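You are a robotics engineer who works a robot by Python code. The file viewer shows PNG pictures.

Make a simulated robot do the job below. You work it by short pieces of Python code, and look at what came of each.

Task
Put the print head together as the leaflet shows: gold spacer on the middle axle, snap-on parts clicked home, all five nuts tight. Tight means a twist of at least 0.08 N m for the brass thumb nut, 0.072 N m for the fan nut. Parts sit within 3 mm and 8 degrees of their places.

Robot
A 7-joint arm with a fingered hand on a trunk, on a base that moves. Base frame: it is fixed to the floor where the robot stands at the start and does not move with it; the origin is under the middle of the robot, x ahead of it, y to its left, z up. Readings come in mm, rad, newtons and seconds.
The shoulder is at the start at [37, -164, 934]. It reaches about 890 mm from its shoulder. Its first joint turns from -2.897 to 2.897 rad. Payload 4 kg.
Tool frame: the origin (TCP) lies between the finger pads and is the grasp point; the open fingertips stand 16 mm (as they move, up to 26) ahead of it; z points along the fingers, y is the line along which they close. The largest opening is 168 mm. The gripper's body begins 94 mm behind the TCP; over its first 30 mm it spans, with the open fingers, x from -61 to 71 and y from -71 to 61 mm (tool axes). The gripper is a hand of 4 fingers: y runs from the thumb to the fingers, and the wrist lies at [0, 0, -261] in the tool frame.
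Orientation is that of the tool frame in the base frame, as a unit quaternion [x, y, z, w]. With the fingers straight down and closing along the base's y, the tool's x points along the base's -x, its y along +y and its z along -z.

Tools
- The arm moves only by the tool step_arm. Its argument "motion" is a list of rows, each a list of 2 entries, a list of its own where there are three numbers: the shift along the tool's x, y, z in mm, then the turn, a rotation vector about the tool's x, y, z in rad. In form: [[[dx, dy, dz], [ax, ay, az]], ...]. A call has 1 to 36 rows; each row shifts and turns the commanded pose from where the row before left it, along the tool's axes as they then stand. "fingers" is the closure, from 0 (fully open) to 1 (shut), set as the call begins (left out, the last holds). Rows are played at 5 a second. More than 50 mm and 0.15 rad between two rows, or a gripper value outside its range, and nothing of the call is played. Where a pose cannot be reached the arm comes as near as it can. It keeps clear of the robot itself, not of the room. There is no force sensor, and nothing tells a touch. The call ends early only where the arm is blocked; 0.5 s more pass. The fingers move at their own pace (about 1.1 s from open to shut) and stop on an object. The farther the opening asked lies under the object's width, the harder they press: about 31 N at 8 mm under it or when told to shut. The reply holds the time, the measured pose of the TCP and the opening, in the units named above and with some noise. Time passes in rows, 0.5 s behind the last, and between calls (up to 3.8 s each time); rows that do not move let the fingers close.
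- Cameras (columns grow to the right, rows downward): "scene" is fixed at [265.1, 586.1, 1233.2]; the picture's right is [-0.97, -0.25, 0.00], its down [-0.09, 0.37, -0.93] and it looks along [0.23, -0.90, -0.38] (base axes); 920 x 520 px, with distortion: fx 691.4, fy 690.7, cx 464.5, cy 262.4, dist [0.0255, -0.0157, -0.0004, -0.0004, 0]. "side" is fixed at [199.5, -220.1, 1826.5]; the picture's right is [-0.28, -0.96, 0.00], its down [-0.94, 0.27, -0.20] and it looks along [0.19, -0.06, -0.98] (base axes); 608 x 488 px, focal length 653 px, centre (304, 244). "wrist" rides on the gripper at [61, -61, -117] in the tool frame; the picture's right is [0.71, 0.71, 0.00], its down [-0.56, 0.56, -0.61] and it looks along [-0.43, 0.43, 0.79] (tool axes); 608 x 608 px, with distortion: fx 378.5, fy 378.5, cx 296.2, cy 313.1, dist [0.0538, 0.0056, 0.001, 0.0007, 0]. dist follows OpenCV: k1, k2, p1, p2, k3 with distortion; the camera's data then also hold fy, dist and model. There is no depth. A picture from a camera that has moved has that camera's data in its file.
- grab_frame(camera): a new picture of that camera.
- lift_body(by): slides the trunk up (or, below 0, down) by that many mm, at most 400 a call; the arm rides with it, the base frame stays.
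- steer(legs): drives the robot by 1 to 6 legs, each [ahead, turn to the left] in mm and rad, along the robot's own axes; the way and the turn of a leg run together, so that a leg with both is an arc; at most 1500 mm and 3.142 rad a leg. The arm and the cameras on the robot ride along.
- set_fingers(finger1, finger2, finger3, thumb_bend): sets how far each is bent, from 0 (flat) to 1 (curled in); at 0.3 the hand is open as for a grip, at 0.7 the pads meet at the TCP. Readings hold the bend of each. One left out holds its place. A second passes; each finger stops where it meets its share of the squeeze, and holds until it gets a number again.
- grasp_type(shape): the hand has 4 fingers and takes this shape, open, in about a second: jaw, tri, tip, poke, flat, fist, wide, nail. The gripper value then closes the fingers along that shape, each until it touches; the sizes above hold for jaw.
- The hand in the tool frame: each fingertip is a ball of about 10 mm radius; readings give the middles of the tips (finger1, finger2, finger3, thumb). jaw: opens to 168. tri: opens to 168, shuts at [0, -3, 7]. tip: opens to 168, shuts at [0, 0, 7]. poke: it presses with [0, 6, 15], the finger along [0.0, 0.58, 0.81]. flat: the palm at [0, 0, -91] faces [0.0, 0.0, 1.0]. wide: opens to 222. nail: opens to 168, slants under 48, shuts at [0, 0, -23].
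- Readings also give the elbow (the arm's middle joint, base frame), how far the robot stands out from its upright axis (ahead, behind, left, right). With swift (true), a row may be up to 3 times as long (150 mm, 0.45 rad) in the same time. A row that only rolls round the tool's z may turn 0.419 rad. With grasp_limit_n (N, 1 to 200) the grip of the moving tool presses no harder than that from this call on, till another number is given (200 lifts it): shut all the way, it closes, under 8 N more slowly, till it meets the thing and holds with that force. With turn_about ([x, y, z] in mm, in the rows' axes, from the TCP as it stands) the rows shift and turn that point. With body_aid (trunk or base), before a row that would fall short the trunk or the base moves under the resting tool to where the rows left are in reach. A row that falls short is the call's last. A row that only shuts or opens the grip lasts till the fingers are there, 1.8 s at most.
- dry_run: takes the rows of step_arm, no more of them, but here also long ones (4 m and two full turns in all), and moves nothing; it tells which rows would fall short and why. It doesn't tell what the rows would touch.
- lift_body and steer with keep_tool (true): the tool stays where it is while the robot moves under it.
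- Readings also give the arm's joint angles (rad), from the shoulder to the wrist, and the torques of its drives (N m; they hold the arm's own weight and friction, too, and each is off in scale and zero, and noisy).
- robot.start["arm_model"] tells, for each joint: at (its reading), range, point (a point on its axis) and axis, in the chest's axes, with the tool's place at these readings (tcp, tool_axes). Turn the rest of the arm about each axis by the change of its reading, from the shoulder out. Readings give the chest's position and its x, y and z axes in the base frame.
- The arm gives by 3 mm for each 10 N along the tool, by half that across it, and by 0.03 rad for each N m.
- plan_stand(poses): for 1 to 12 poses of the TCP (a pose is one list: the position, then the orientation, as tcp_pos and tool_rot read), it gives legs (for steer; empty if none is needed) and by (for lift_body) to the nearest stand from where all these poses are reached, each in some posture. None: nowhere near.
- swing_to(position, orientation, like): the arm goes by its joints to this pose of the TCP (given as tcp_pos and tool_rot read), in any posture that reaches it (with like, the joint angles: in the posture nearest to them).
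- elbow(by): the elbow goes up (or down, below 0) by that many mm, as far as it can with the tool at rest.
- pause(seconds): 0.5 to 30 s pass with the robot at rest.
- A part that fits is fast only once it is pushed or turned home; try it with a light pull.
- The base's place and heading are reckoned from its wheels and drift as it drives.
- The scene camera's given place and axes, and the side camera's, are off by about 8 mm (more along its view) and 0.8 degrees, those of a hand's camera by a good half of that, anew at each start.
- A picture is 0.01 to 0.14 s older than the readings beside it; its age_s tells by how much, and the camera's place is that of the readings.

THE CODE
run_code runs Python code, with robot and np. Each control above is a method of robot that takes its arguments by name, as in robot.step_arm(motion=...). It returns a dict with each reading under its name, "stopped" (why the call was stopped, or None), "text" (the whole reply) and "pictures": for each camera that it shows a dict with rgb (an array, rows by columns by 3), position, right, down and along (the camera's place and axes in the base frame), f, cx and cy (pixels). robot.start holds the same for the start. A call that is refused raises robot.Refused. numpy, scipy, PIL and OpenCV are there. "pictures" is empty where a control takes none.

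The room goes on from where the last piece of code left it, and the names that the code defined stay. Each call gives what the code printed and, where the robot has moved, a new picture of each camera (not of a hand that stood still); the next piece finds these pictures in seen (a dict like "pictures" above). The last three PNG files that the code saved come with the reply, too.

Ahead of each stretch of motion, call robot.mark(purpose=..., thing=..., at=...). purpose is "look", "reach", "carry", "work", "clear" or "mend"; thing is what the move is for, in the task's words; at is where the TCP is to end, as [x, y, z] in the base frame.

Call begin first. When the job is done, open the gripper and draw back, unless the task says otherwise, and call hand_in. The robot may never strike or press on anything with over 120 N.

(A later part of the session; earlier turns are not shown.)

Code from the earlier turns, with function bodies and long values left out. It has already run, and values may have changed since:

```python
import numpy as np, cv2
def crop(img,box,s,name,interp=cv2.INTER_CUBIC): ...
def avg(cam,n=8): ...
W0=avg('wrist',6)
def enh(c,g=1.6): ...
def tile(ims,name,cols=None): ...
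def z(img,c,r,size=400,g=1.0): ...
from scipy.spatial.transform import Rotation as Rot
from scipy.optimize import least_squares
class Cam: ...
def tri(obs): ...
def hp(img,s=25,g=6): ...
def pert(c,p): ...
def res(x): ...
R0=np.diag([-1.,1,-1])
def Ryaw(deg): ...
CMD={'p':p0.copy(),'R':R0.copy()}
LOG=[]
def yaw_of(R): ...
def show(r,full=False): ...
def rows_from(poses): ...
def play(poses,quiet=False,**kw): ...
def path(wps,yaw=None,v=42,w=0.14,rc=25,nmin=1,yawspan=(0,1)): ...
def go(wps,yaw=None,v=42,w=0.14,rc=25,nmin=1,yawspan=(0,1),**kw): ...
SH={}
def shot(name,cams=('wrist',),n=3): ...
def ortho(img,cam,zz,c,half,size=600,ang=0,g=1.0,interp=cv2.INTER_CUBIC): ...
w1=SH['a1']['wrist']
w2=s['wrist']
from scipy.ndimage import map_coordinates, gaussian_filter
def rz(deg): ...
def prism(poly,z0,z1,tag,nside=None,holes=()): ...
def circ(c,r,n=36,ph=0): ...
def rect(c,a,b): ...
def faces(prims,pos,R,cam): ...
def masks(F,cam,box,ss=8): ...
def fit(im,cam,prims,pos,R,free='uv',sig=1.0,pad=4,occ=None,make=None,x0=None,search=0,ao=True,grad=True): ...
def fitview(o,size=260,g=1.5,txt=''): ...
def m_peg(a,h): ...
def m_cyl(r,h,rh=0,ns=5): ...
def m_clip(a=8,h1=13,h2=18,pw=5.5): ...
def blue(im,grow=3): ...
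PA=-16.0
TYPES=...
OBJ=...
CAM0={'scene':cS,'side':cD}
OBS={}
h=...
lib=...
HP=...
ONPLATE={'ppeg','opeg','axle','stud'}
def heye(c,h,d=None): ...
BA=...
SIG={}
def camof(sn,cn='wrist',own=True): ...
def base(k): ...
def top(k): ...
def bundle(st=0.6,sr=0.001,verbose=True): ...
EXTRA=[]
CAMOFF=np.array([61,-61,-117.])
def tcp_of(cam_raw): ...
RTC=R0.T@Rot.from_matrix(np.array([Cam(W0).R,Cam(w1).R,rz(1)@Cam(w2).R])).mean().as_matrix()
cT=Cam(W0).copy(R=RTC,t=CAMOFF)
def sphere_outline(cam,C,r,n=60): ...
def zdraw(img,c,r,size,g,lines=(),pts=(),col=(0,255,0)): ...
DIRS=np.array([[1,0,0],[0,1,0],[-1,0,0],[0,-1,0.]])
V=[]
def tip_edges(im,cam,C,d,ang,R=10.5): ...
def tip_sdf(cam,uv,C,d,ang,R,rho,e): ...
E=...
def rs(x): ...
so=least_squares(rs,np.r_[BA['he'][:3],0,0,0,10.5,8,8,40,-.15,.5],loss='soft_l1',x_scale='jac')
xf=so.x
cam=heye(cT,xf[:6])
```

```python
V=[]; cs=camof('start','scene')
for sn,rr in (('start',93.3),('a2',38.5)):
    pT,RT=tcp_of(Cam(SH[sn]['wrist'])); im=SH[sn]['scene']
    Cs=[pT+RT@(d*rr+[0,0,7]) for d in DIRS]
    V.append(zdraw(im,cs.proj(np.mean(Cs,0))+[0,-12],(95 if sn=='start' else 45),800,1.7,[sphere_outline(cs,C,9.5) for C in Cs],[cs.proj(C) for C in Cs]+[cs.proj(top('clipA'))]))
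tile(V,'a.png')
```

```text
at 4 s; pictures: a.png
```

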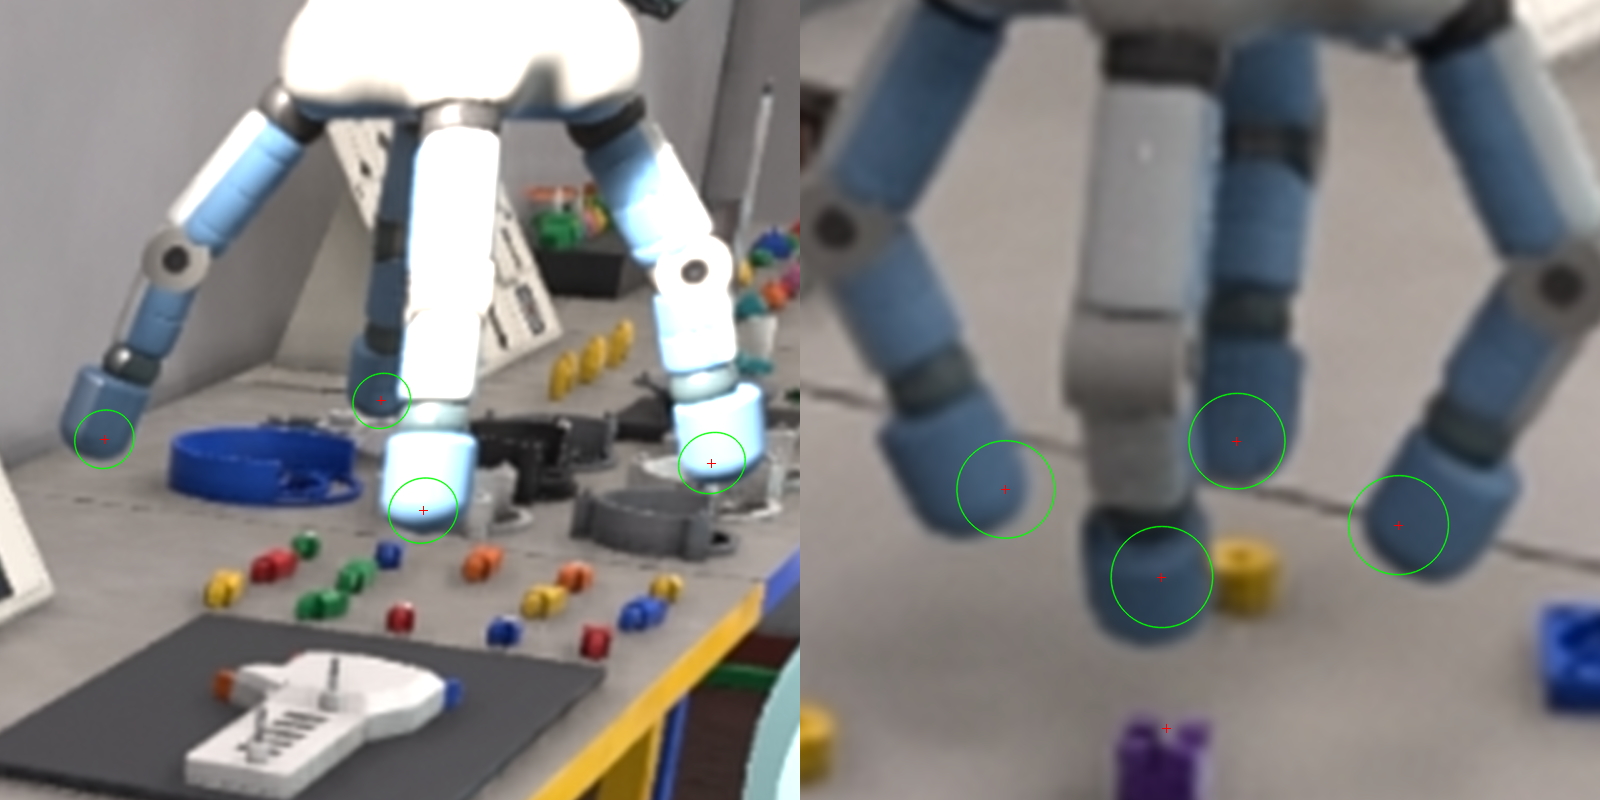

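```python
AM=robot.start['arm_model']
def fk(q,r):
    T=np.array(AM['tcp'],float); R=np.array(AM['tool_axes'],float).T; pts_=[np.array(p,float) for p in AM['point']]; ax=[np.array(a,float)/np.linalg.norm(a) for a in AM['axis']]
    for i in range(7):
        Q=Rot.from_rotvec(ax[i]*(q[i]-AM['at'][i])).as_matrix(); c=pts_[i].copy()
        for j in range(i+1,7): pts_[j]=c+Q@(pts_[j]-c); ax[j]=Q@ax[j]
        T=c+Q@(T-c); R=Q@R
    Cx=np.array(r['chest axes'],float).T; c0=np.array(r['chest position'])
    T=c0+Cx@T; J=np.array([np.r_[np.cross(Cx@ax[i],T-c0-Cx@pts_[i]),Cx@ax[i]] for i in range(7)]).T
    return T,Cx@R,J
for l in [SH['start']['log']]+LOG: print('fk-cmd',fk(l['r']['joint angles'],l['r'])[0]-l['cmd'][0])
for i in range(4):
    r=robot.pause(seconds=0.5); show(r); p=robot.grab_frame(camera='wrist')['pictures']['wrist']; a,b=tcp_of(Cam(p))
    print('  cam-cmd',a-CMD['p'],Rot.from_matrix(b@CMD['R'].T).as_rotvec()*1e3,'fk-cmd',fk(r['joint angles'],r)[0]-CMD['p'])
```

```text
fk-cmd [-0.31  0.05 -0.31]
fk-cmd [-1.01  0.83 -1.12]
fk-cmd [-1.24  0.51 -1.13]
t 4.7 tcp [ 444.6 -527.6  820.1] -cmd [-2.9  1.4 -1.9] rot err mrad [-2.    0.02 -2.55] yaw -1.1 w 56.2 stop None
  q [1.408, -0.618, 0.913, 1.009, 0.007, 1.22, -2.349] tau [0.44, 0.05, -17.26, -6.28, 0.03, -0.1, -0.02]
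  tips [[37.2, -0.1, 6.6], [-0.1, 36.8, 7.5], [-38.0, 0.1, 7.1], [-0.2, -37.3, 5.8]] bend [0.57, 0.57, 0.57, 0.56] chest [0.4, -0.8, 1014.2]
  cam-cmd [-1.56  1.57 -2.69] [-1.05  0.46 -0.57] fk-cmd [-1.56  0.88 -1.43]
t 5.2 tcp [ 444.6 -527.6  820.1] -cmd [-2.9  1.4 -1.9] rot err mrad [-1.98  2.02  1.45] yaw -0.9 w 57.6 stop None
  q [1.408, -0.618, 0.913, 1.009, 0.007, 1.22, -2.349] tau [0.64, 0.06, -17.23, -6.22, 0.07, -0.1, -0.01]
  tips [[38.3, -0.3, 6.6], [-0.2, 38.3, 7.5], [-38.0, -0.2, 6.6], [0.2, -38.5, 7.0]] bend [0.56, 0.56, 0.56, 0.56] chest [0.4, -0.8, 1014.2]
  cam-cmd [-1.47  1.68 -2.69] [-1.01  0.49 -0.49] fk-cmd [-1.56  0.88 -1.43]
t 5.7 tcp [ 444.6 -527.6  820.1] -cmd [-2.9  1.4 -1.9] rot err mrad [ 0.02  2.   -0.55] yaw -1.0 w 57.6 stop None
  q [1.408, -0.618, 0.913, 1.009, 0.007, 1.22, -2.349] tau [0.51, 0.07, -17.29, -6.26, 0.06, -0.11, -0.01]
  tips [[38.3, -0.3, 6.6], [-0.2, 38.3, 7.5], [-38.0, -0.2, 6.6], [0.2, -38.5, 7.0]] bend [0.56, 0.56, 0.56, 0.56] chest [0.4, -0.8, 1014.2]
  cam-cmd [-1.47  1.68 -2.69] [-1.01  0.49 -0.52] fk-cmd [-1.56  0.88 -1.43]
t 6.2 tcp [ 444.6 -527.6  820.1] -cmd [-2.9  1.4 -1.9] rot err mrad [ 0.02  2.   -0.55] yaw -1.0 w 57.6 stop None
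  q [1.408, -0.618, 0.913, 1.009, 0.007, 1.22, -2.349] tau [0.56, -0.08, -17.2, -6.23, 0.05, -0.09, 0.0]
  tips [[38.3, -0.3, 6.6], [-0.2, 38.3, 7.5], [-38.0, -0.2, 6.6], [0.2, -38.5, 7.0]] bend [0.56, 0.56, 0.56, 0.56] chest [0.4, -0.8, 1014.2]
  cam-cmd [-1.47  1.68 -2.69] [-1.01  0.49 -0.52] fk-cmd [-1.56  0.88 -1.43]
at 6 s; pictures: scene, wrist, side
```

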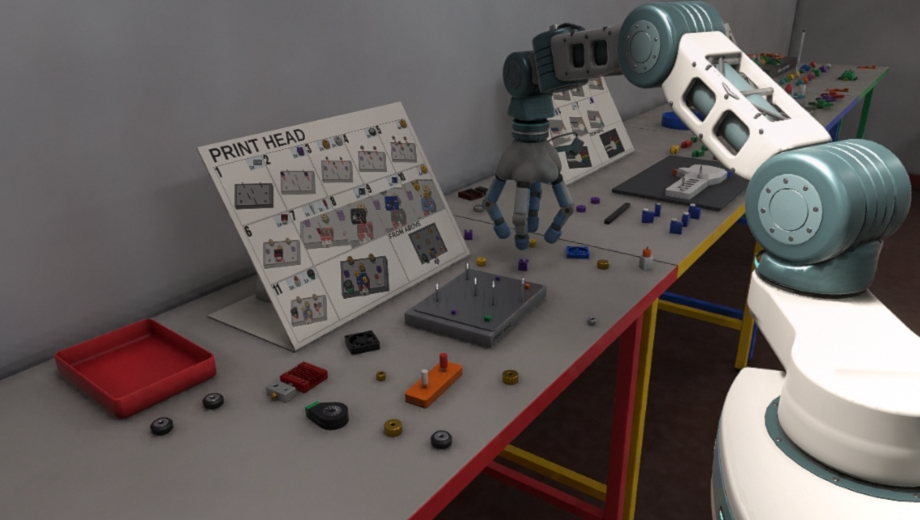

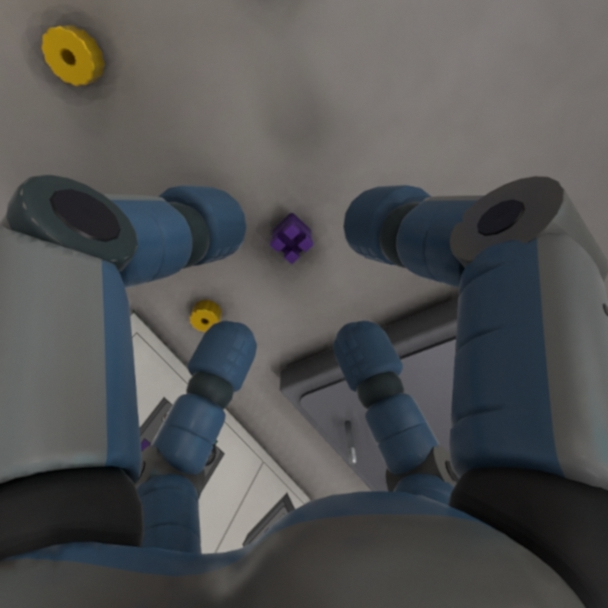

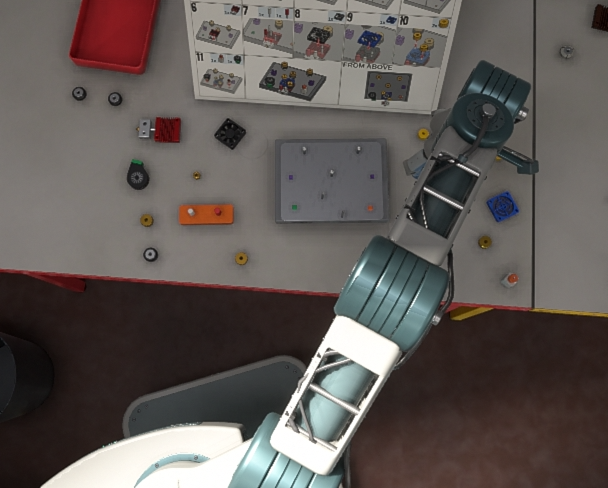

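```python
s=shot('a3',('wrist','scene'),4); w3=s['wrist']
cam=heye(cT,[*BA['he'][:3],0,0,0])
E={(i,j):tip_edges(im,cam,d*rr+[0,0,4],d,an) for i,(im,rr,an) in enumerate(((w1,93,-.15),(w3,40,.55))) for j,d in enumerate(DIRS)}
def tip_sdf(cam,uv,C,d,ang,R,rho,e,off=0,rho2=None):
    ax=np.array([0,0,1.])*np.cos(ang)-d*np.sin(ang); nb=np.array([0,0,1.])*np.sin(ang)+d*np.cos(ang); C=C+nb*off; D=cam.ray(uv); t=(D@(C-cam.t))[:,None]+np.linspace(-25,15,161)
    X=cam.t+D[:,None,:]*t[...,None]-C; h=X@ax; r=np.linalg.norm(X-h[...,None]*ax,axis=-1)
    a=np.maximum(h-(e-rho),-18-h); b=r-(R-rho)
    return (np.hypot(np.maximum(a,0),np.maximum(b,0))+np.minimum(np.maximum(a,b),0)-rho).min(1)
def rs(x):
    cam=heye(cT,x[:6]); r=[tip_sdf(cam,E[i,j],DIRS[j]*[93.5,38.3][i]+[0,0,7],DIRS[j],x[10+i],*x[6:10])/.15 for (i,j) in E if len(E[i,j])]
    return np.concatenate(r+[(x[:3]-BA['he'][:3])/.002,x[3:6]/3])
so=least_squares(rs,np.r_[BA['he'][:3],0,0,0,11.5,9,8,1,-.15,.55],loss='soft_l1',x_scale='jac'); xf=so.x
print(so.cost,len(so.fun),xf[:6]*[1e3,1e3,1e3,1,1,1],'R,rho,e,off',xf[6:10],'angles',np.degrees(xf[10:])); print(np.sqrt(np.diag(np.linalg.inv(so.jac.T@so.jac))))
cam=heye(cT,xf[:6]); print(cam.t)
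print({k:np.round([np.mean(s_),np.std(s_)],2).tolist() for k in E for s_ in [tip_sdf(cam,E[k],DIRS[k[1]]*[93.5,38.3][k[0]]+[0,0,7],DIRS[k[1]],xf[10+k[0]],*xf[6:10])]})
# knuckle discs of finger1 and thumb and the scene view
cs=camof('a3','scene'); pT,RT=tcp_of(Cam(w3)); Cs=[pT+RT@(d*38.3+[0,0,7]) for d in DIRS]
tile([zdraw(s['scene'],cs.proj(np.mean(Cs,0))+[0,-12],45,800,1.7,[sphere_outline(cs,C,9.5) for C in Cs],[cs.proj(C) for C in Cs]),zdraw(w3,(296,290),160,800,1.5,[sphere_outline(cam,d*38.3+[0,0,7],9.5) for d in DIRS],[cam.proj(np.array([0,0,zz])) for zz in (0,10,20,30,40,50,60)])],'a.png')
```

```text
94.43580898162645 266 [-10.52   3.11   0.37   0.24  -1.4    1.13] R,rho,e,off [12.04 11.3   9.53  2.14] angles [-16.24  30.05]
[0.   0.   0.   0.12 0.14 0.28 0.04 0.26 0.15 0.17 0.01 0.02]
[  61.46  -61.12 -115.25]
{(0, 0): [-0.02, 0.07], (0, 1): [-0.02, 0.13], (0, 2): [0.06, 0.33], (0, 3): [-0.02, 0.05], (1, 0): [0.05, 0.11], (1, 1): [-0.09, 0.21], (1, 2): [-0.02, 0.17], (1, 3): [0.06, 0.09]}
at 6 s; pictures: a.png
```

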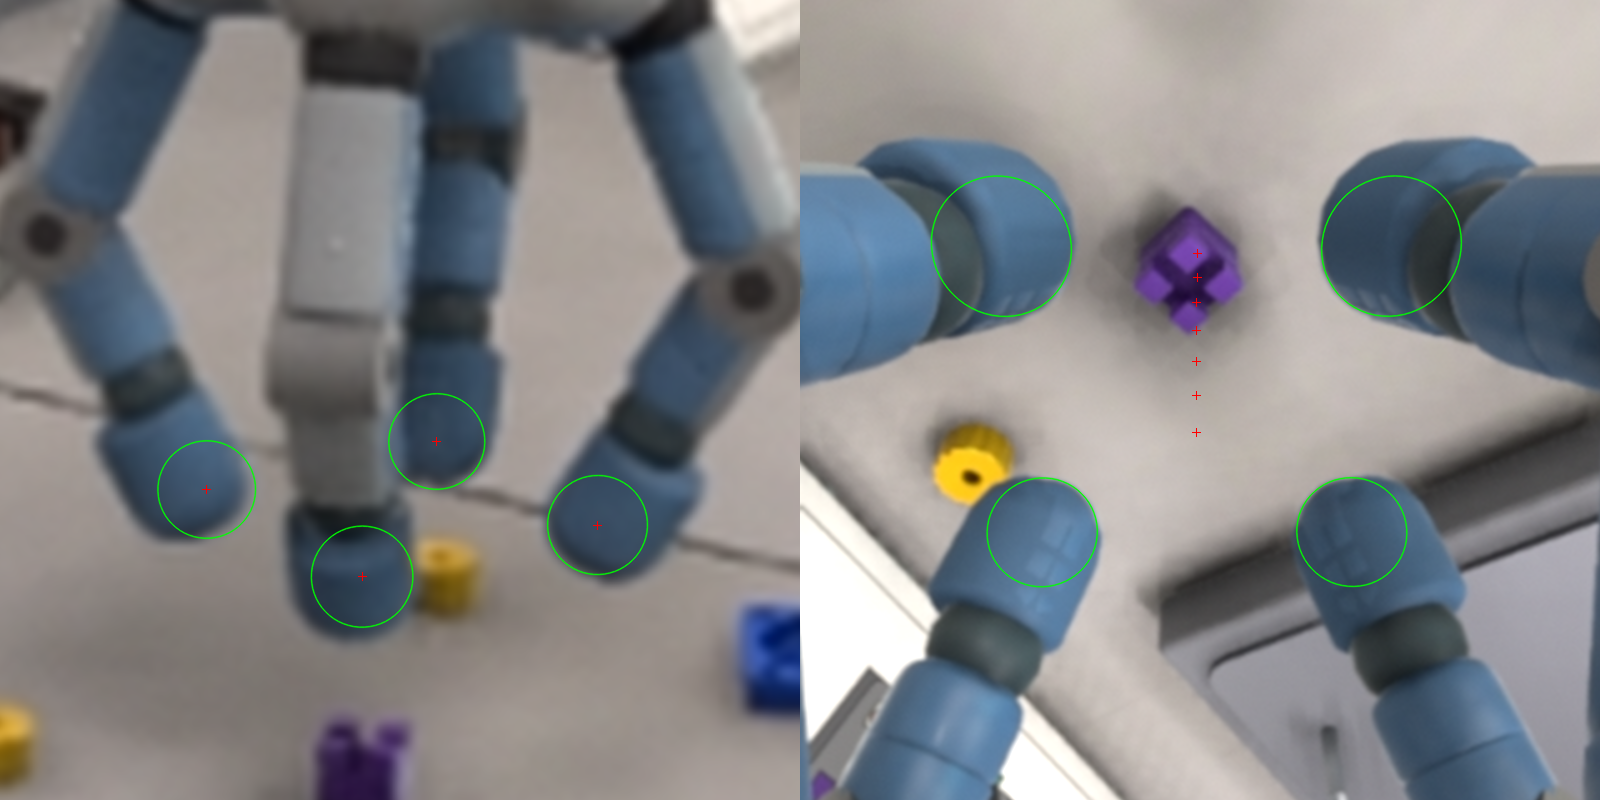

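```python
cH=heye(cT,xf[:6]); HE_F=xf[:6].copy()
EXTRA[:]=[lambda:(BA['he']-HE_F)/[.0015,.0015,.0015,1,1,.3]]
def hand(cam):
    "pose of the grip frame from a (corrected) hand-camera pose"
    R=cam.R@cH.R.T; return cam.t-R@cH.t,R
def measure(sn,keys,cn='wrist',search=3,store=True,size=150,occ=None,pad=3,use_own=True):
    im=SH[sn][cn]; cam=camof(sn,cn,use_own); V=[]
    if occ is None and cn=='wrist': occ=blue(im)
    for k in keys:
        ty,ang=OBJ[k]; pr,h=TYPES[ty]; X=top(k)
        if (X-cam.t)@cam.R[:,2]<30: continue
        u=cam.proj(X)
        if not(5<u[0]<im['rgb'].shape[1]-5 and 5<u[1]<im['rgb'].shape[0]-5): continue
        o=fit(im,cam,pr,X-[0,0,h],rz(ang),sig=1.0 if cn=='wrist' else .6,occ=occ,pad=pad,ao=False)
        if o is None: continue
        if store: OBS[(sn,cn,k)]=u+o['x']
        V.append(fitview(o,size,1.5,k)); print('  ',k,'shift',o['x'],'rms %.1f'%o['rms'])
    return V
TYPES['clip']=(m_clip(7.7,12.5,17,5.6),17); OBJ['clipA'][1]=-0.5
bundle()
V=measure('a3',['clipA','yn2','yn1']); bundle()
p,R=hand(camof('a3')); off=p-CMD['p']; print('hand',p,'off',off,'clip',base('clipA'))
tgt=base('clipA')+[0,0,18.7]
r=go([tgt-off],yaw=-0.5,v=14,fingers=0.82,nmin=6)
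s=shot('a4',('wrist','scene'),3); V=measure('a4',['clipA','yn2','yn1'],size=300); bundle(); p,R=hand(camof('a4')); print('hand',p,'off',p-CMD['p'],'clip in hand',(base('clipA')-p)@R)
tile([np.hstack(V),z(s['scene'],camof('a4','scene').proj(p),30,600,1.7)],'a.png')
```

```text
cost 23.0 n 66 he [-10.32   3.55   0.16   0.44  -1.08   1.12] +- [1.13 1.27 1.26 0.93 0.93 0.3 ]
zt 747.82 zp 772.75 [1.22 1.14] {'ppeg': 5.0, 'opeg': 5.0, 'ynut': 10.4, 'bnut': 10.0, 'wheel': 10.1, 'clip': 17.1, 'gsp': 8.6, 'gold': 8.7, 'axle': 30.0, 'stud': 42.0}
worst []
   clipA shift [1.13 1.26] rms 6.2
   yn2 shift [1.75 2.74] rms 8.0
   yn1 shift [0.99 0.93] rms 7.7
cost 24.0 n 69 he [-10.41   3.64   0.06   0.43  -1.06   1.12] +- [1.12 1.26 1.25 0.93 0.93 0.3 ]
zt 748.05 zp 772.96 [1.15 1.08] {'ppeg': 5.0, 'opeg': 4.9, 'ynut': 10.4, 'bnut': 10.0, 'wheel': 10.1, 'clip': 17.1, 'gsp': 8.6, 'gold': 8.7, 'axle': 30.0, 'stud': 42.0}
worst []
hand [ 445.92 -527.48  819.45] off [-1.58  1.52 -2.55] clip [ 450.62 -525.55  748.05]
t 7.9 tcp [ 450.8 -526.9  768.9] -cmd [-1.4   0.17 -0.4 ] rot err mrad [-1.98  4.01 -1.27] yaw -0.6 w 30.3 stop None
  q [1.426, -0.651, 1.018, 1.0, 0.005, 1.126, -2.344] tau [1.04, -0.32, -17.94, -5.79, 0.06, -0.16, 0.01]
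  tips [[24.6, 0.2, 7.3], [0.5, 25.0, 6.9], [-23.7, -0.3, 7.0], [0.6, -24.1, 5.2]] bend [0.63, 0.63, 0.63, 0.62] chest [0.4, -0.7, 1013.8]
   clipA shift [ 0.87 -1.1 ] rms 5.8
   yn1 shift [ 2.69 -0.12] rms 6.9
cost 30.3 n 71 he [-10.33   3.99   0.17   0.41  -1.08   1.12] +- [1.11 1.25 1.24 0.93 0.93 0.3 ]
zt 747.75 zp 772.63 [1.07 1.02] {'ppeg': 5.0, 'opeg': 5.0, 'ynut': 10.4, 'bnut': 10.0, 'wheel': 10.1, 'clip': 16.7, 'gsp': 8.6, 'gold': 8.7, 'axle': 30.0, 'stud': 42.0}
worst [(('a4', 'wrist', 'yn1'), [-0.7, -0.4])]
hand [ 451.29 -525.74  767.56] off [-0.91  1.33 -1.73] clip in hand [ 0.52  0.37 19.82]
at 8 s; pictures: scene, wrist, side, a.png
```

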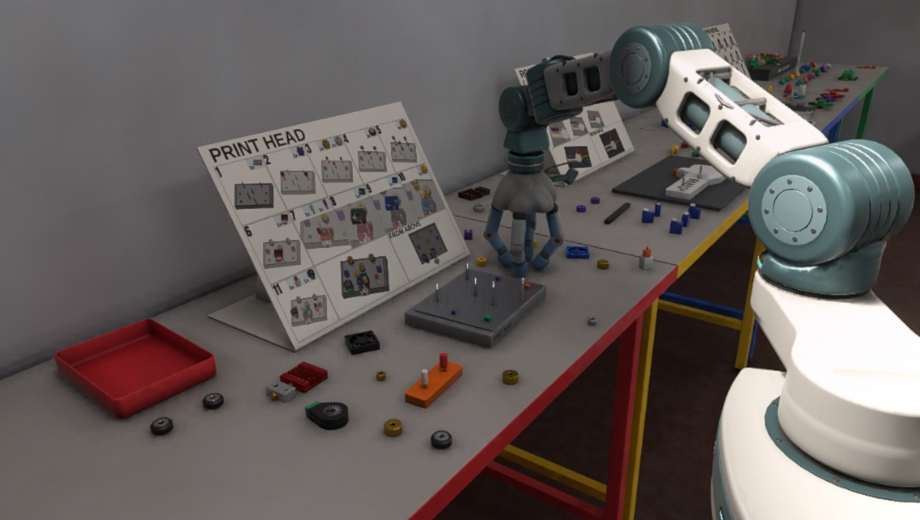

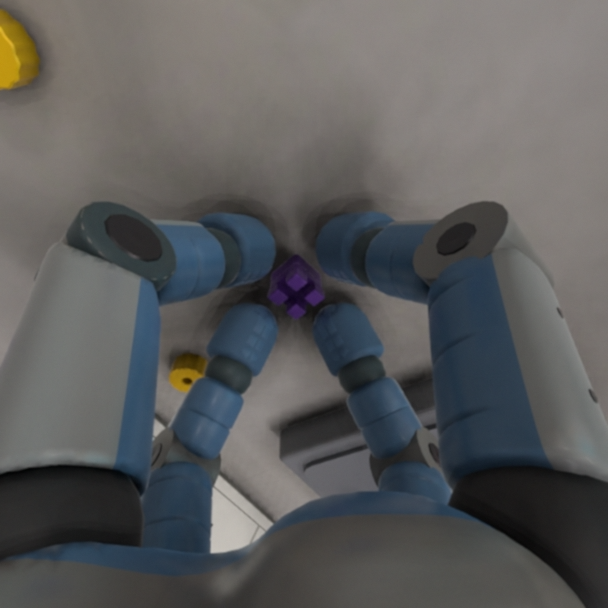

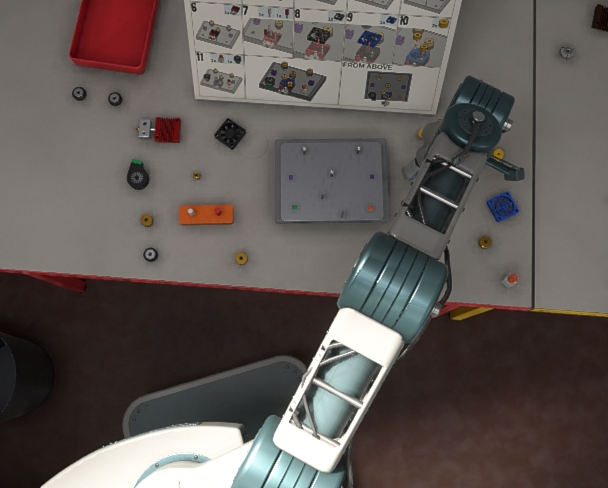

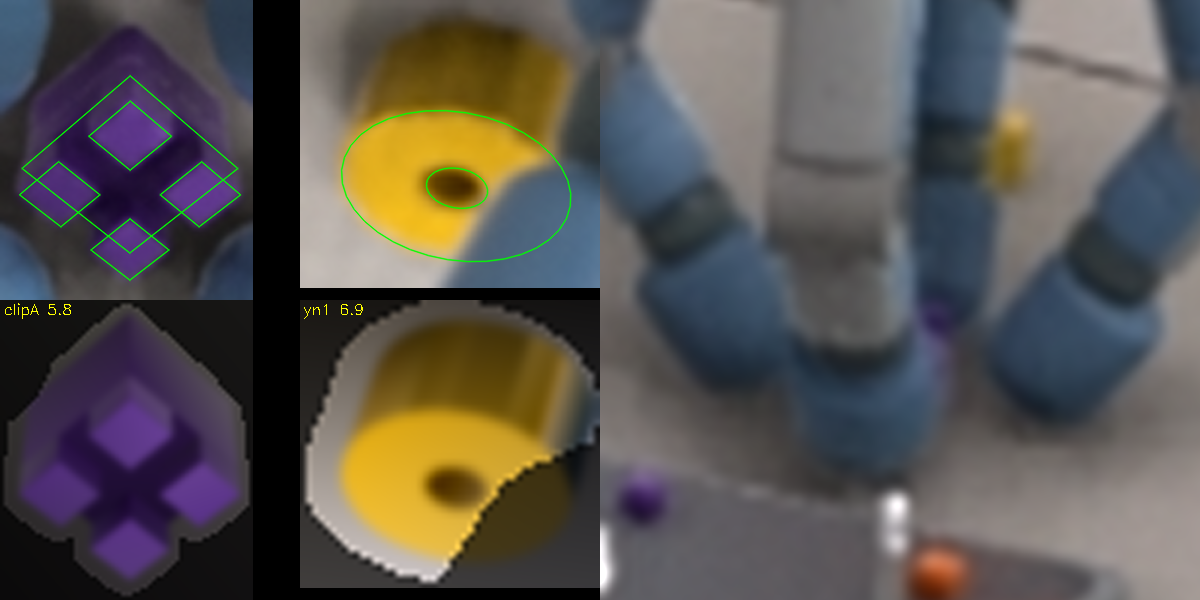

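```python
def grip(f,lim=None,n=1,quiet=False):
    kw={} if lim is None else {'grasp_limit_n':lim}
    return play([(CMD['p'].copy(),CMD['R'])]*n,fingers=f,quiet=quiet,**kw)
r=grip(1.0,25)
s=shot('a5',n=3)
def inhand(sn,pr,h,x0,ang=None,size=300,zfree=False,occ=None,g=1.8,pad=2):
    "fit the held part in the grip frame (z down). x0: its base centre; returns x,y,(yaw),(z)"
    im=SH[sn]['wrist']; F=np.diag([1.,-1,-1]); cam=cH.copy(R=F@cH.R,t=F@cH.t); b=F@np.array(x0,float)
    n=2+(ang is not None)+zfree
    def mk(x): return pr,[x[0],x[1],x[-1] if zfree else b[2]],rz(-x[2] if ang is not None else 0)
    xs=[b[0],b[1]]+([ang] if ang is not None else [])+([b[2]] if zfree else []); st=[.1,.1]+([.7] if ang is not None else [])+([.2] if zfree else [])
    o=fit(im,cam,*mk(xs),make=mk,x0=(xs,st),occ=blue(im,2) if occ is None else occ,pad=pad,ao=False)
    x=o['x']; out=np.array([x[0],-x[1],-(x[-1] if zfree else b[2])]); print('in hand',out,'yaw about tool z',x[2] if ang is not None else None,'rms %.1f'%o['rms'])
    return out,(x[2] if ang is not None else 0),fitview(o,size,g,sn)
_,_,v0=inhand('a4',*TYPES['clip'],[0,0,19.8],0)
_,_,v1=inhand('a5',*TYPES['clip'],[0,0,19.8],0)
PA=-15.7
for k in ('purpL','purpR','green','orange'): OBJ[k][1]=PA
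robot.mark(purpose='carry',thing='first purple clip',at=[473,-414,793])
off=np.array([-1.2,1.4,-2.3]); h=top('purpR')+[0,0,19.8+24]-off
r=go([CMD['p']+[0,0,50],h+[0,0,3],h],yaw=PA,v=30,yawspan=(.2,.9))
s=shot('a6',n=3); V=measure('a6',['purpR','orange'],size=300); ih,an,v2=inhand('a6',*TYPES['clip'],[0,0,19.8],0)
tile([v0,v1,v2]+V,'a.png')
```

```text
t 9.4 tcp [ 450.8 -527.   768.8] -cmd [-1.4   0.07 -0.5 ] rot err mrad [-1.99  2.01 -1.27] yaw -0.6 w 14.4 stop None
  q [1.426, -0.649, 1.018, 0.998, 0.005, 1.126, -2.344] tau [0.58, -0.05, -17.67, -5.98, 0.04, -0.1, -0.01]
  tips [[14.0, -0.3, 5.8], [-0.8, 12.5, 6.0], [-13.9, 0.4, 5.6], [0.4, -14.3, 4.6]] bend [0.68, 0.68, 0.68, 0.66] chest [0.4, -0.8, 1013.8]
in hand [ 0.74 -0.   19.8 ] yaw about tool z 0.11801855408585143 rms 5.0
Traceback (most recent call last):
  File "code22", line 17, in <module>
    _,_,v1=inhand('a5',*TYPES['clip'],[0,0,19.8],0)
           ~~~~~~^^^^^^^^^^^^^^^^^^^^^^^^^^^^^^^^^^
  File "code22", line 14, in inhand
    x=o['x']; out=np.array([x[0],-x[1],-(x[-1] if zfree else b[2])]); print('in hand',out,'yaw about tool z',x[2] if ang is not None else None,'rms %.1f'%o['rms'])
      ~^^^^^
TypeError: 'NoneType' object is not subscriptable
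at 9 s; pictures: scene, wrist, side
```

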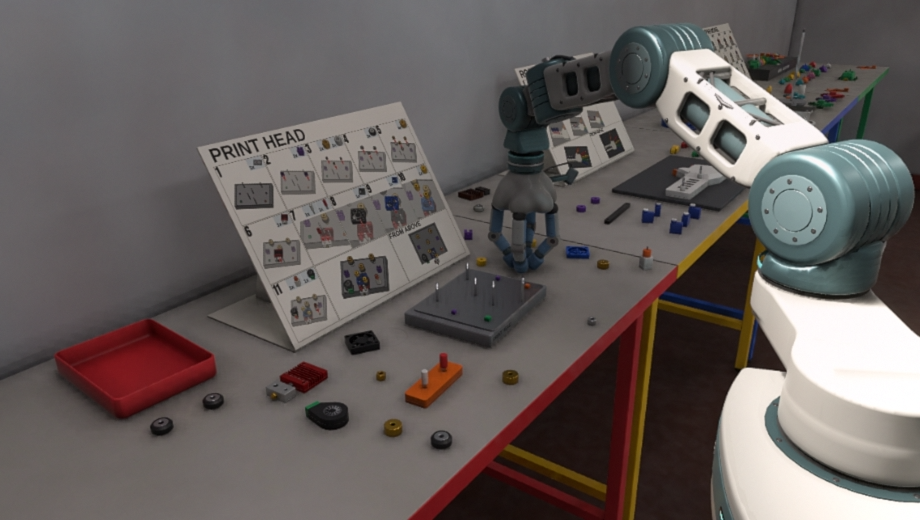

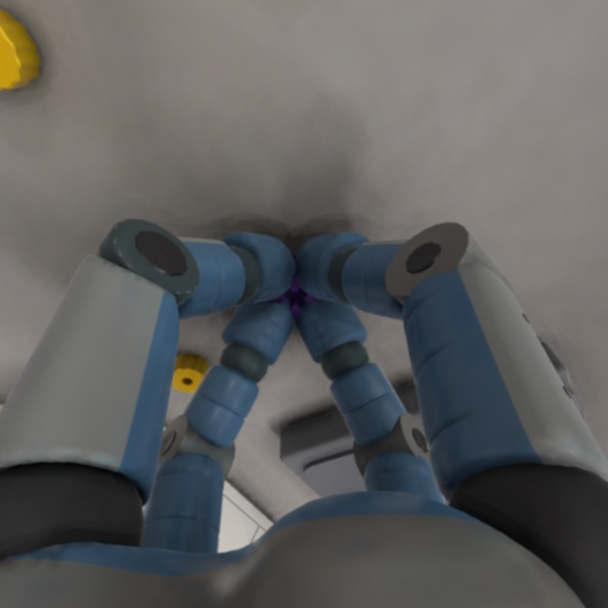

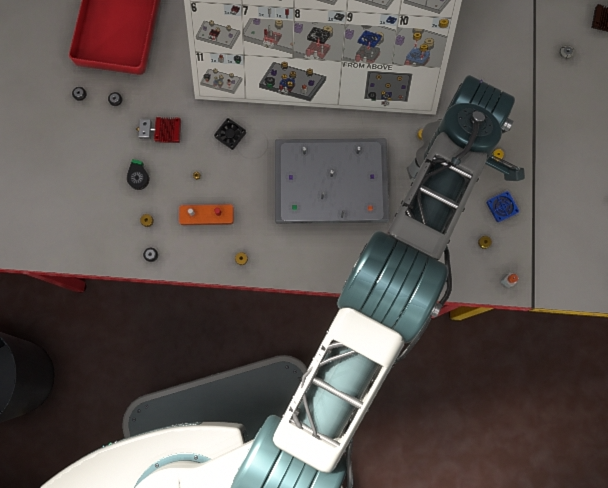

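```python
w5=SH['a5']['wrist']; w4=SH['a4']['wrist']; sc=avg('scene',3)
tile([z(w4,(296,285),50,600,2.2),zdraw(w5,(296,285),50,600,2.2,[sphere_outline(cH,np.array(t,float),9.5) for t in LOG[-1]['r']['fingertips']]),z(sc,(523,258),25,600,2.0)],'a.png')
print(LOG[-1]['r']['text'])
```

```text
time_s: 9.4
tcp_pos: [450.8, -527.0, 768.8]
tool_rot: [0.005, 1.0, -0.001, -0.001]
grip_width: 14.4
shape: jaw
bend: [0.68, 0.68, 0.68, 0.66]
fingertips: [[14.0, -0.3, 5.8], [-0.8, 12.5, 6.0], [-13.9, 0.4, 5.6], [0.4, -14.3, 4.6]]
joint angles: [1.426, -0.649, 1.018, 0.998, 0.005, 1.126, -2.344]
joint torques: [0.58, -0.05, -17.67, -5.98, 0.04, -0.1, -0.01]
elbow: [256.8, -335.8, 1119.9]
joints allow a turn about the tool's z of: [5.585, -0.698]
trunk travel left (down, up): [-498.0, 92.0]
robot x, y, heading: [-0.4, -2.3, 0.001]
stands out: [517.0, 255.0, 267.0, 610.0]
chest position: [0.4, -0.8, 1013.8]
chest axes: [[1.0, 0.0, 0.0], [0.0, 1.0, 0.0001], [0.0, -0.0001, 1.0]]
at 9 s; pictures: a.png
```

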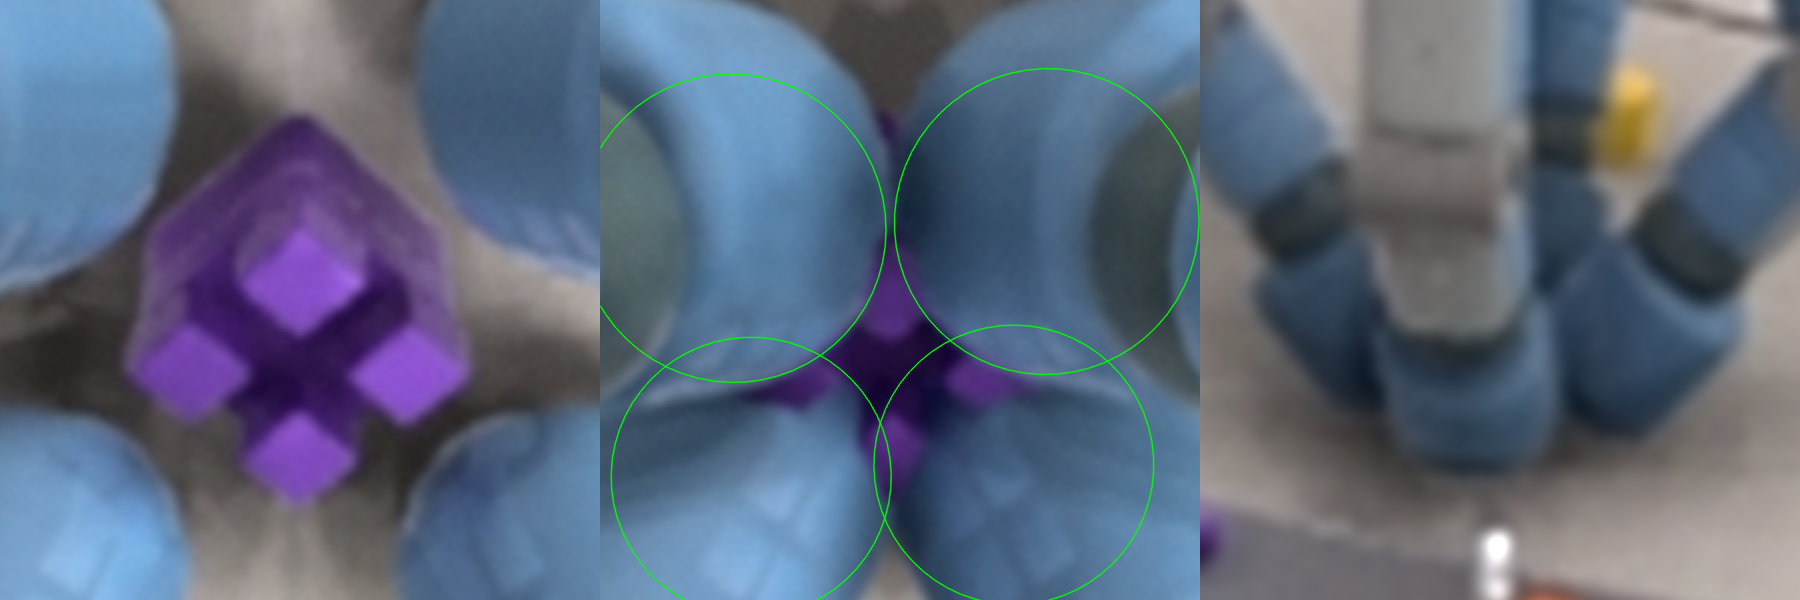

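```python
src=open('lib1.py').read().replace("<0.25*tot.sum()","<MINVIS*tot.sum()"); open('lib1.py','w').write(src); MINVIS=0.05; exec(src)
PA=-15.7
for k in ('purpL','purpR','green','orange'): OBJ[k][1]=PA
robot.mark(purpose='carry',thing='first purple clip',at=[473,-414,793])
off=np.array([-1.2,1.4,-2.3]); h=top('purpR')+[0,0,19.8+26]-off
r=go([CMD['p']+[0,0,52],h],yaw=PA,v=26,yawspan=(.2,.9))
s=shot('a6',('wrist','scene'),n=3); V=measure('a6',['purpR','orange'],size=300)
def notpurple(im):
    f=cv2.GaussianBlur(im['f32'],(0,0),.8); return cv2.dilate((~((f[...,0]>f[...,1]+1)&(f[...,2]>f[...,1]+3))).astype(np.uint8),np.ones((3,3)))>0
for sn in ('a5','a6'):
    ih,an,v2=inhand(sn,*TYPES['clip'],[0,0,19.8],0,occ=notpurple(SH[sn]['wrist'])); V.append(v2)
tile([np.hstack(V),z(s['scene'],camof('a6','scene').proj(top('purpR')+[0,0,25]),35,600,1.8)],'a.png',1)
```

```text
t 11.5 tcp [ 473.7 -413.6  823.8] -cmd [-0.53  1.86 -1.95] rot err mrad [ 1.98 -0.27 -0.73] yaw -15.7 w 14.5 stop None
  q [1.475, -0.915, 0.716, 1.342, -0.002, 1.086, -1.855] tau [0.15, 0.42, -15.47, -6.18, -0.03, 0.0, 0.0]
  tips [[14.0, -0.3, 5.8], [-0.8, 12.5, 6.0], [-13.9, 0.4, 5.6], [0.4, -14.3, 4.6]] bend [0.68, 0.68, 0.68, 0.66] chest [-0.6, 0.3, 1012.6]
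   purpR shift [-2.53 -0.74] rms 2.2
   orange shift [-2.72  0.7 ] rms 8.5
in hand [ 0.08 -0.01 19.8 ] yaw about tool z -1.256646437495512 rms 1.4
in hand [-0.06 -0.13 19.8 ] yaw about tool z -2.4051384836660175 rms 2.0
at 11 s; pictures: scene, wrist, side, a.png
```

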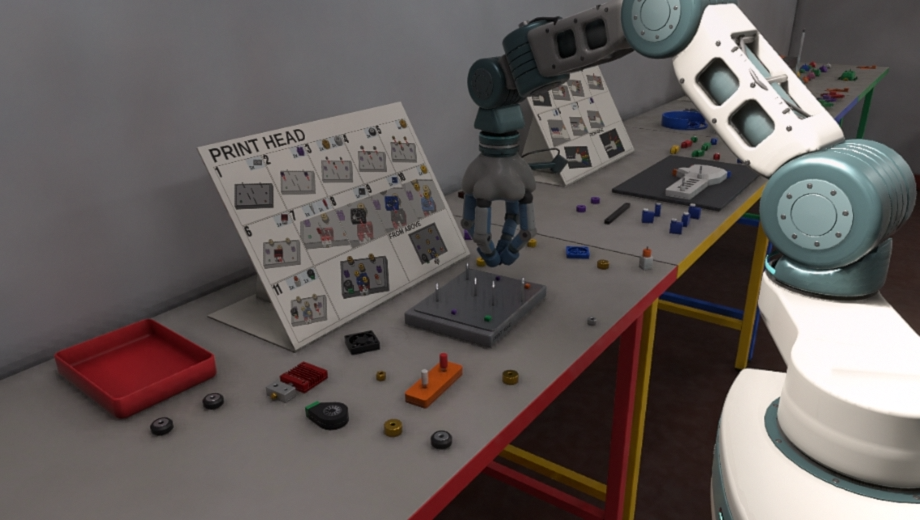

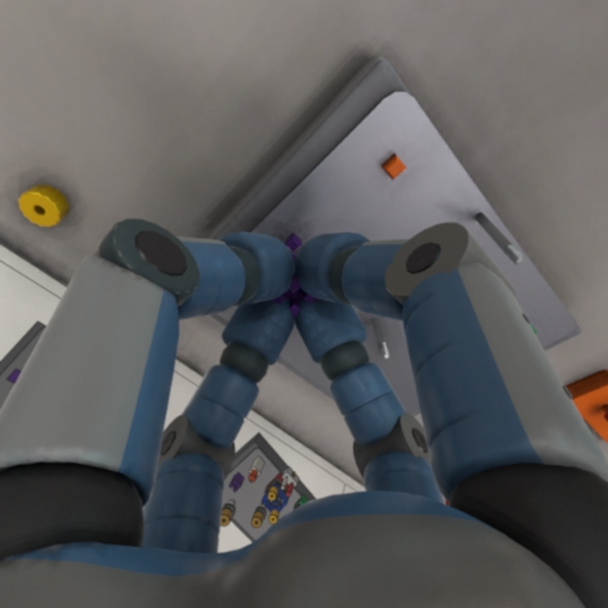

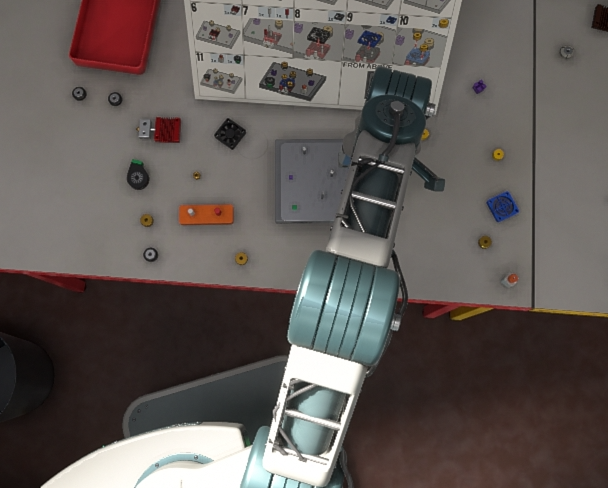

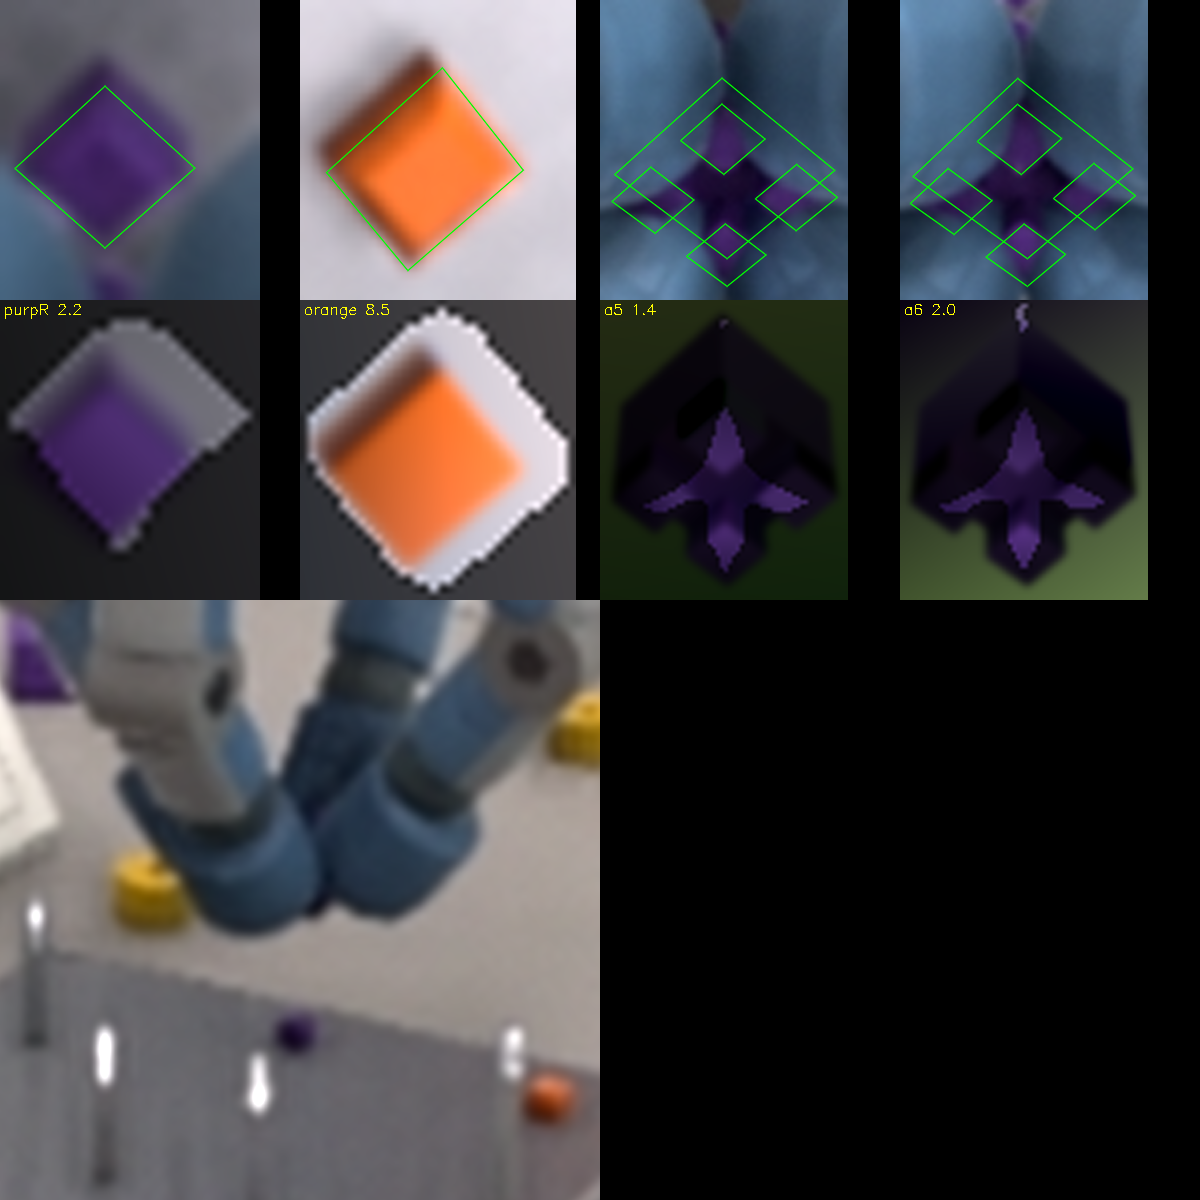

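```python
lib=r'''
def frus(poly,ptop,z0,z1,tag,nside=None,holes=()):
    d=prism(poly,z0,z1,tag,nside,holes); d['top']=np.array(ptop,float); return d
def faces(prims,pos,R,cam):
    out=[]; cl=(cam.t-pos)@R
    order=sorted(prims,key=lambda p:(p['z1'] if cl[2]>p['z1'] else -p['z0'],-np.linalg.norm(p['poly'].mean(0)-cl[:2])))
    for p in order:
        P=p['poly']; T=p.get('top',P); n=len(P)
        if p['z1']>p['z0']:
            A=np.c_[P,np.full(n,p['z0'])]; B=np.roll(A,-1,0); D=np.c_[T,np.full(n,p['z1'])]; C=np.roll(D,-1,0)
            N=np.cross(B-A,D-A); vis=(N*(cl-A)).sum(1)>0; Q=np.stack([A,B,C,D],1)@R.T+pos
            for i in np.where(vis)[0]:
                if p['nside']:
                    d=cl[:2]-A[i,:2]; an=np.arctan2(N[i,0]*d[1]-N[i,1]*d[0],N[i,:2]@d); k=int((np.sin(an)*.4999+.5)*p['nside'])
                else: k=i
                out.append((p['tag']+'s%d'%k,Q[i]))
        out.append((p['tag']+'t',np.c_[T,np.full(n,p['z1'])]@R.T+pos))
        for j,h in enumerate(p['holes']): out.append((p['tag']+'h%d'%j,np.c_[h,np.full(len(h),p['z1'])]@R.T+pos))
    return out
def m_peg(a,h,c=1.0,hc=1.5): return [prism(rect((0,0),a,a),0,h-hc,'p'),frus(rect((0,0),a,a),rect((0,0),a-c,a-c),h-hc,h,'q')]
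'''
open('lib3.py','w').write(lib); exec(lib)
w6=SH['a6']['wrist']; cam=camof('a6'); V=[]
for k,a in (('orange',3.5),('purpR',3)):
    b=base(k); b[:2]=cam.onz(OBS[('a6','wrist',k)],b[2]+5)[:2]
    mk=lambda x:(m_peg(x[2],x[3],x[4],x[5]),[x[0],x[1],b[2]],rz(PA))
    xs=[b[0],b[1],a,5,1,1.5]; o=fit(w6,cam,*mk(xs),make=mk,x0=(xs,[.1,.1,.08,.2,.08,.2]),occ=blue(w6,2),pad=3,ao=False); print(o['x'],o['rms']); V.append(fitview(o,300))
tile([np.hstack(V),z(w6,(497,238),35,600,1.4),z(w6,(385,335),35,600,1.7),z(w6,(385,90),50,600,1.4)],'a.png',2)
```

```text
[ 422.79 -396.16    3.54    8.09    1.14    2.81] 4.010281859800192
[ 473.73 -415.09    2.93    6.53    1.23    2.72] 1.729667748840206
at 11 s; pictures: a.png
```

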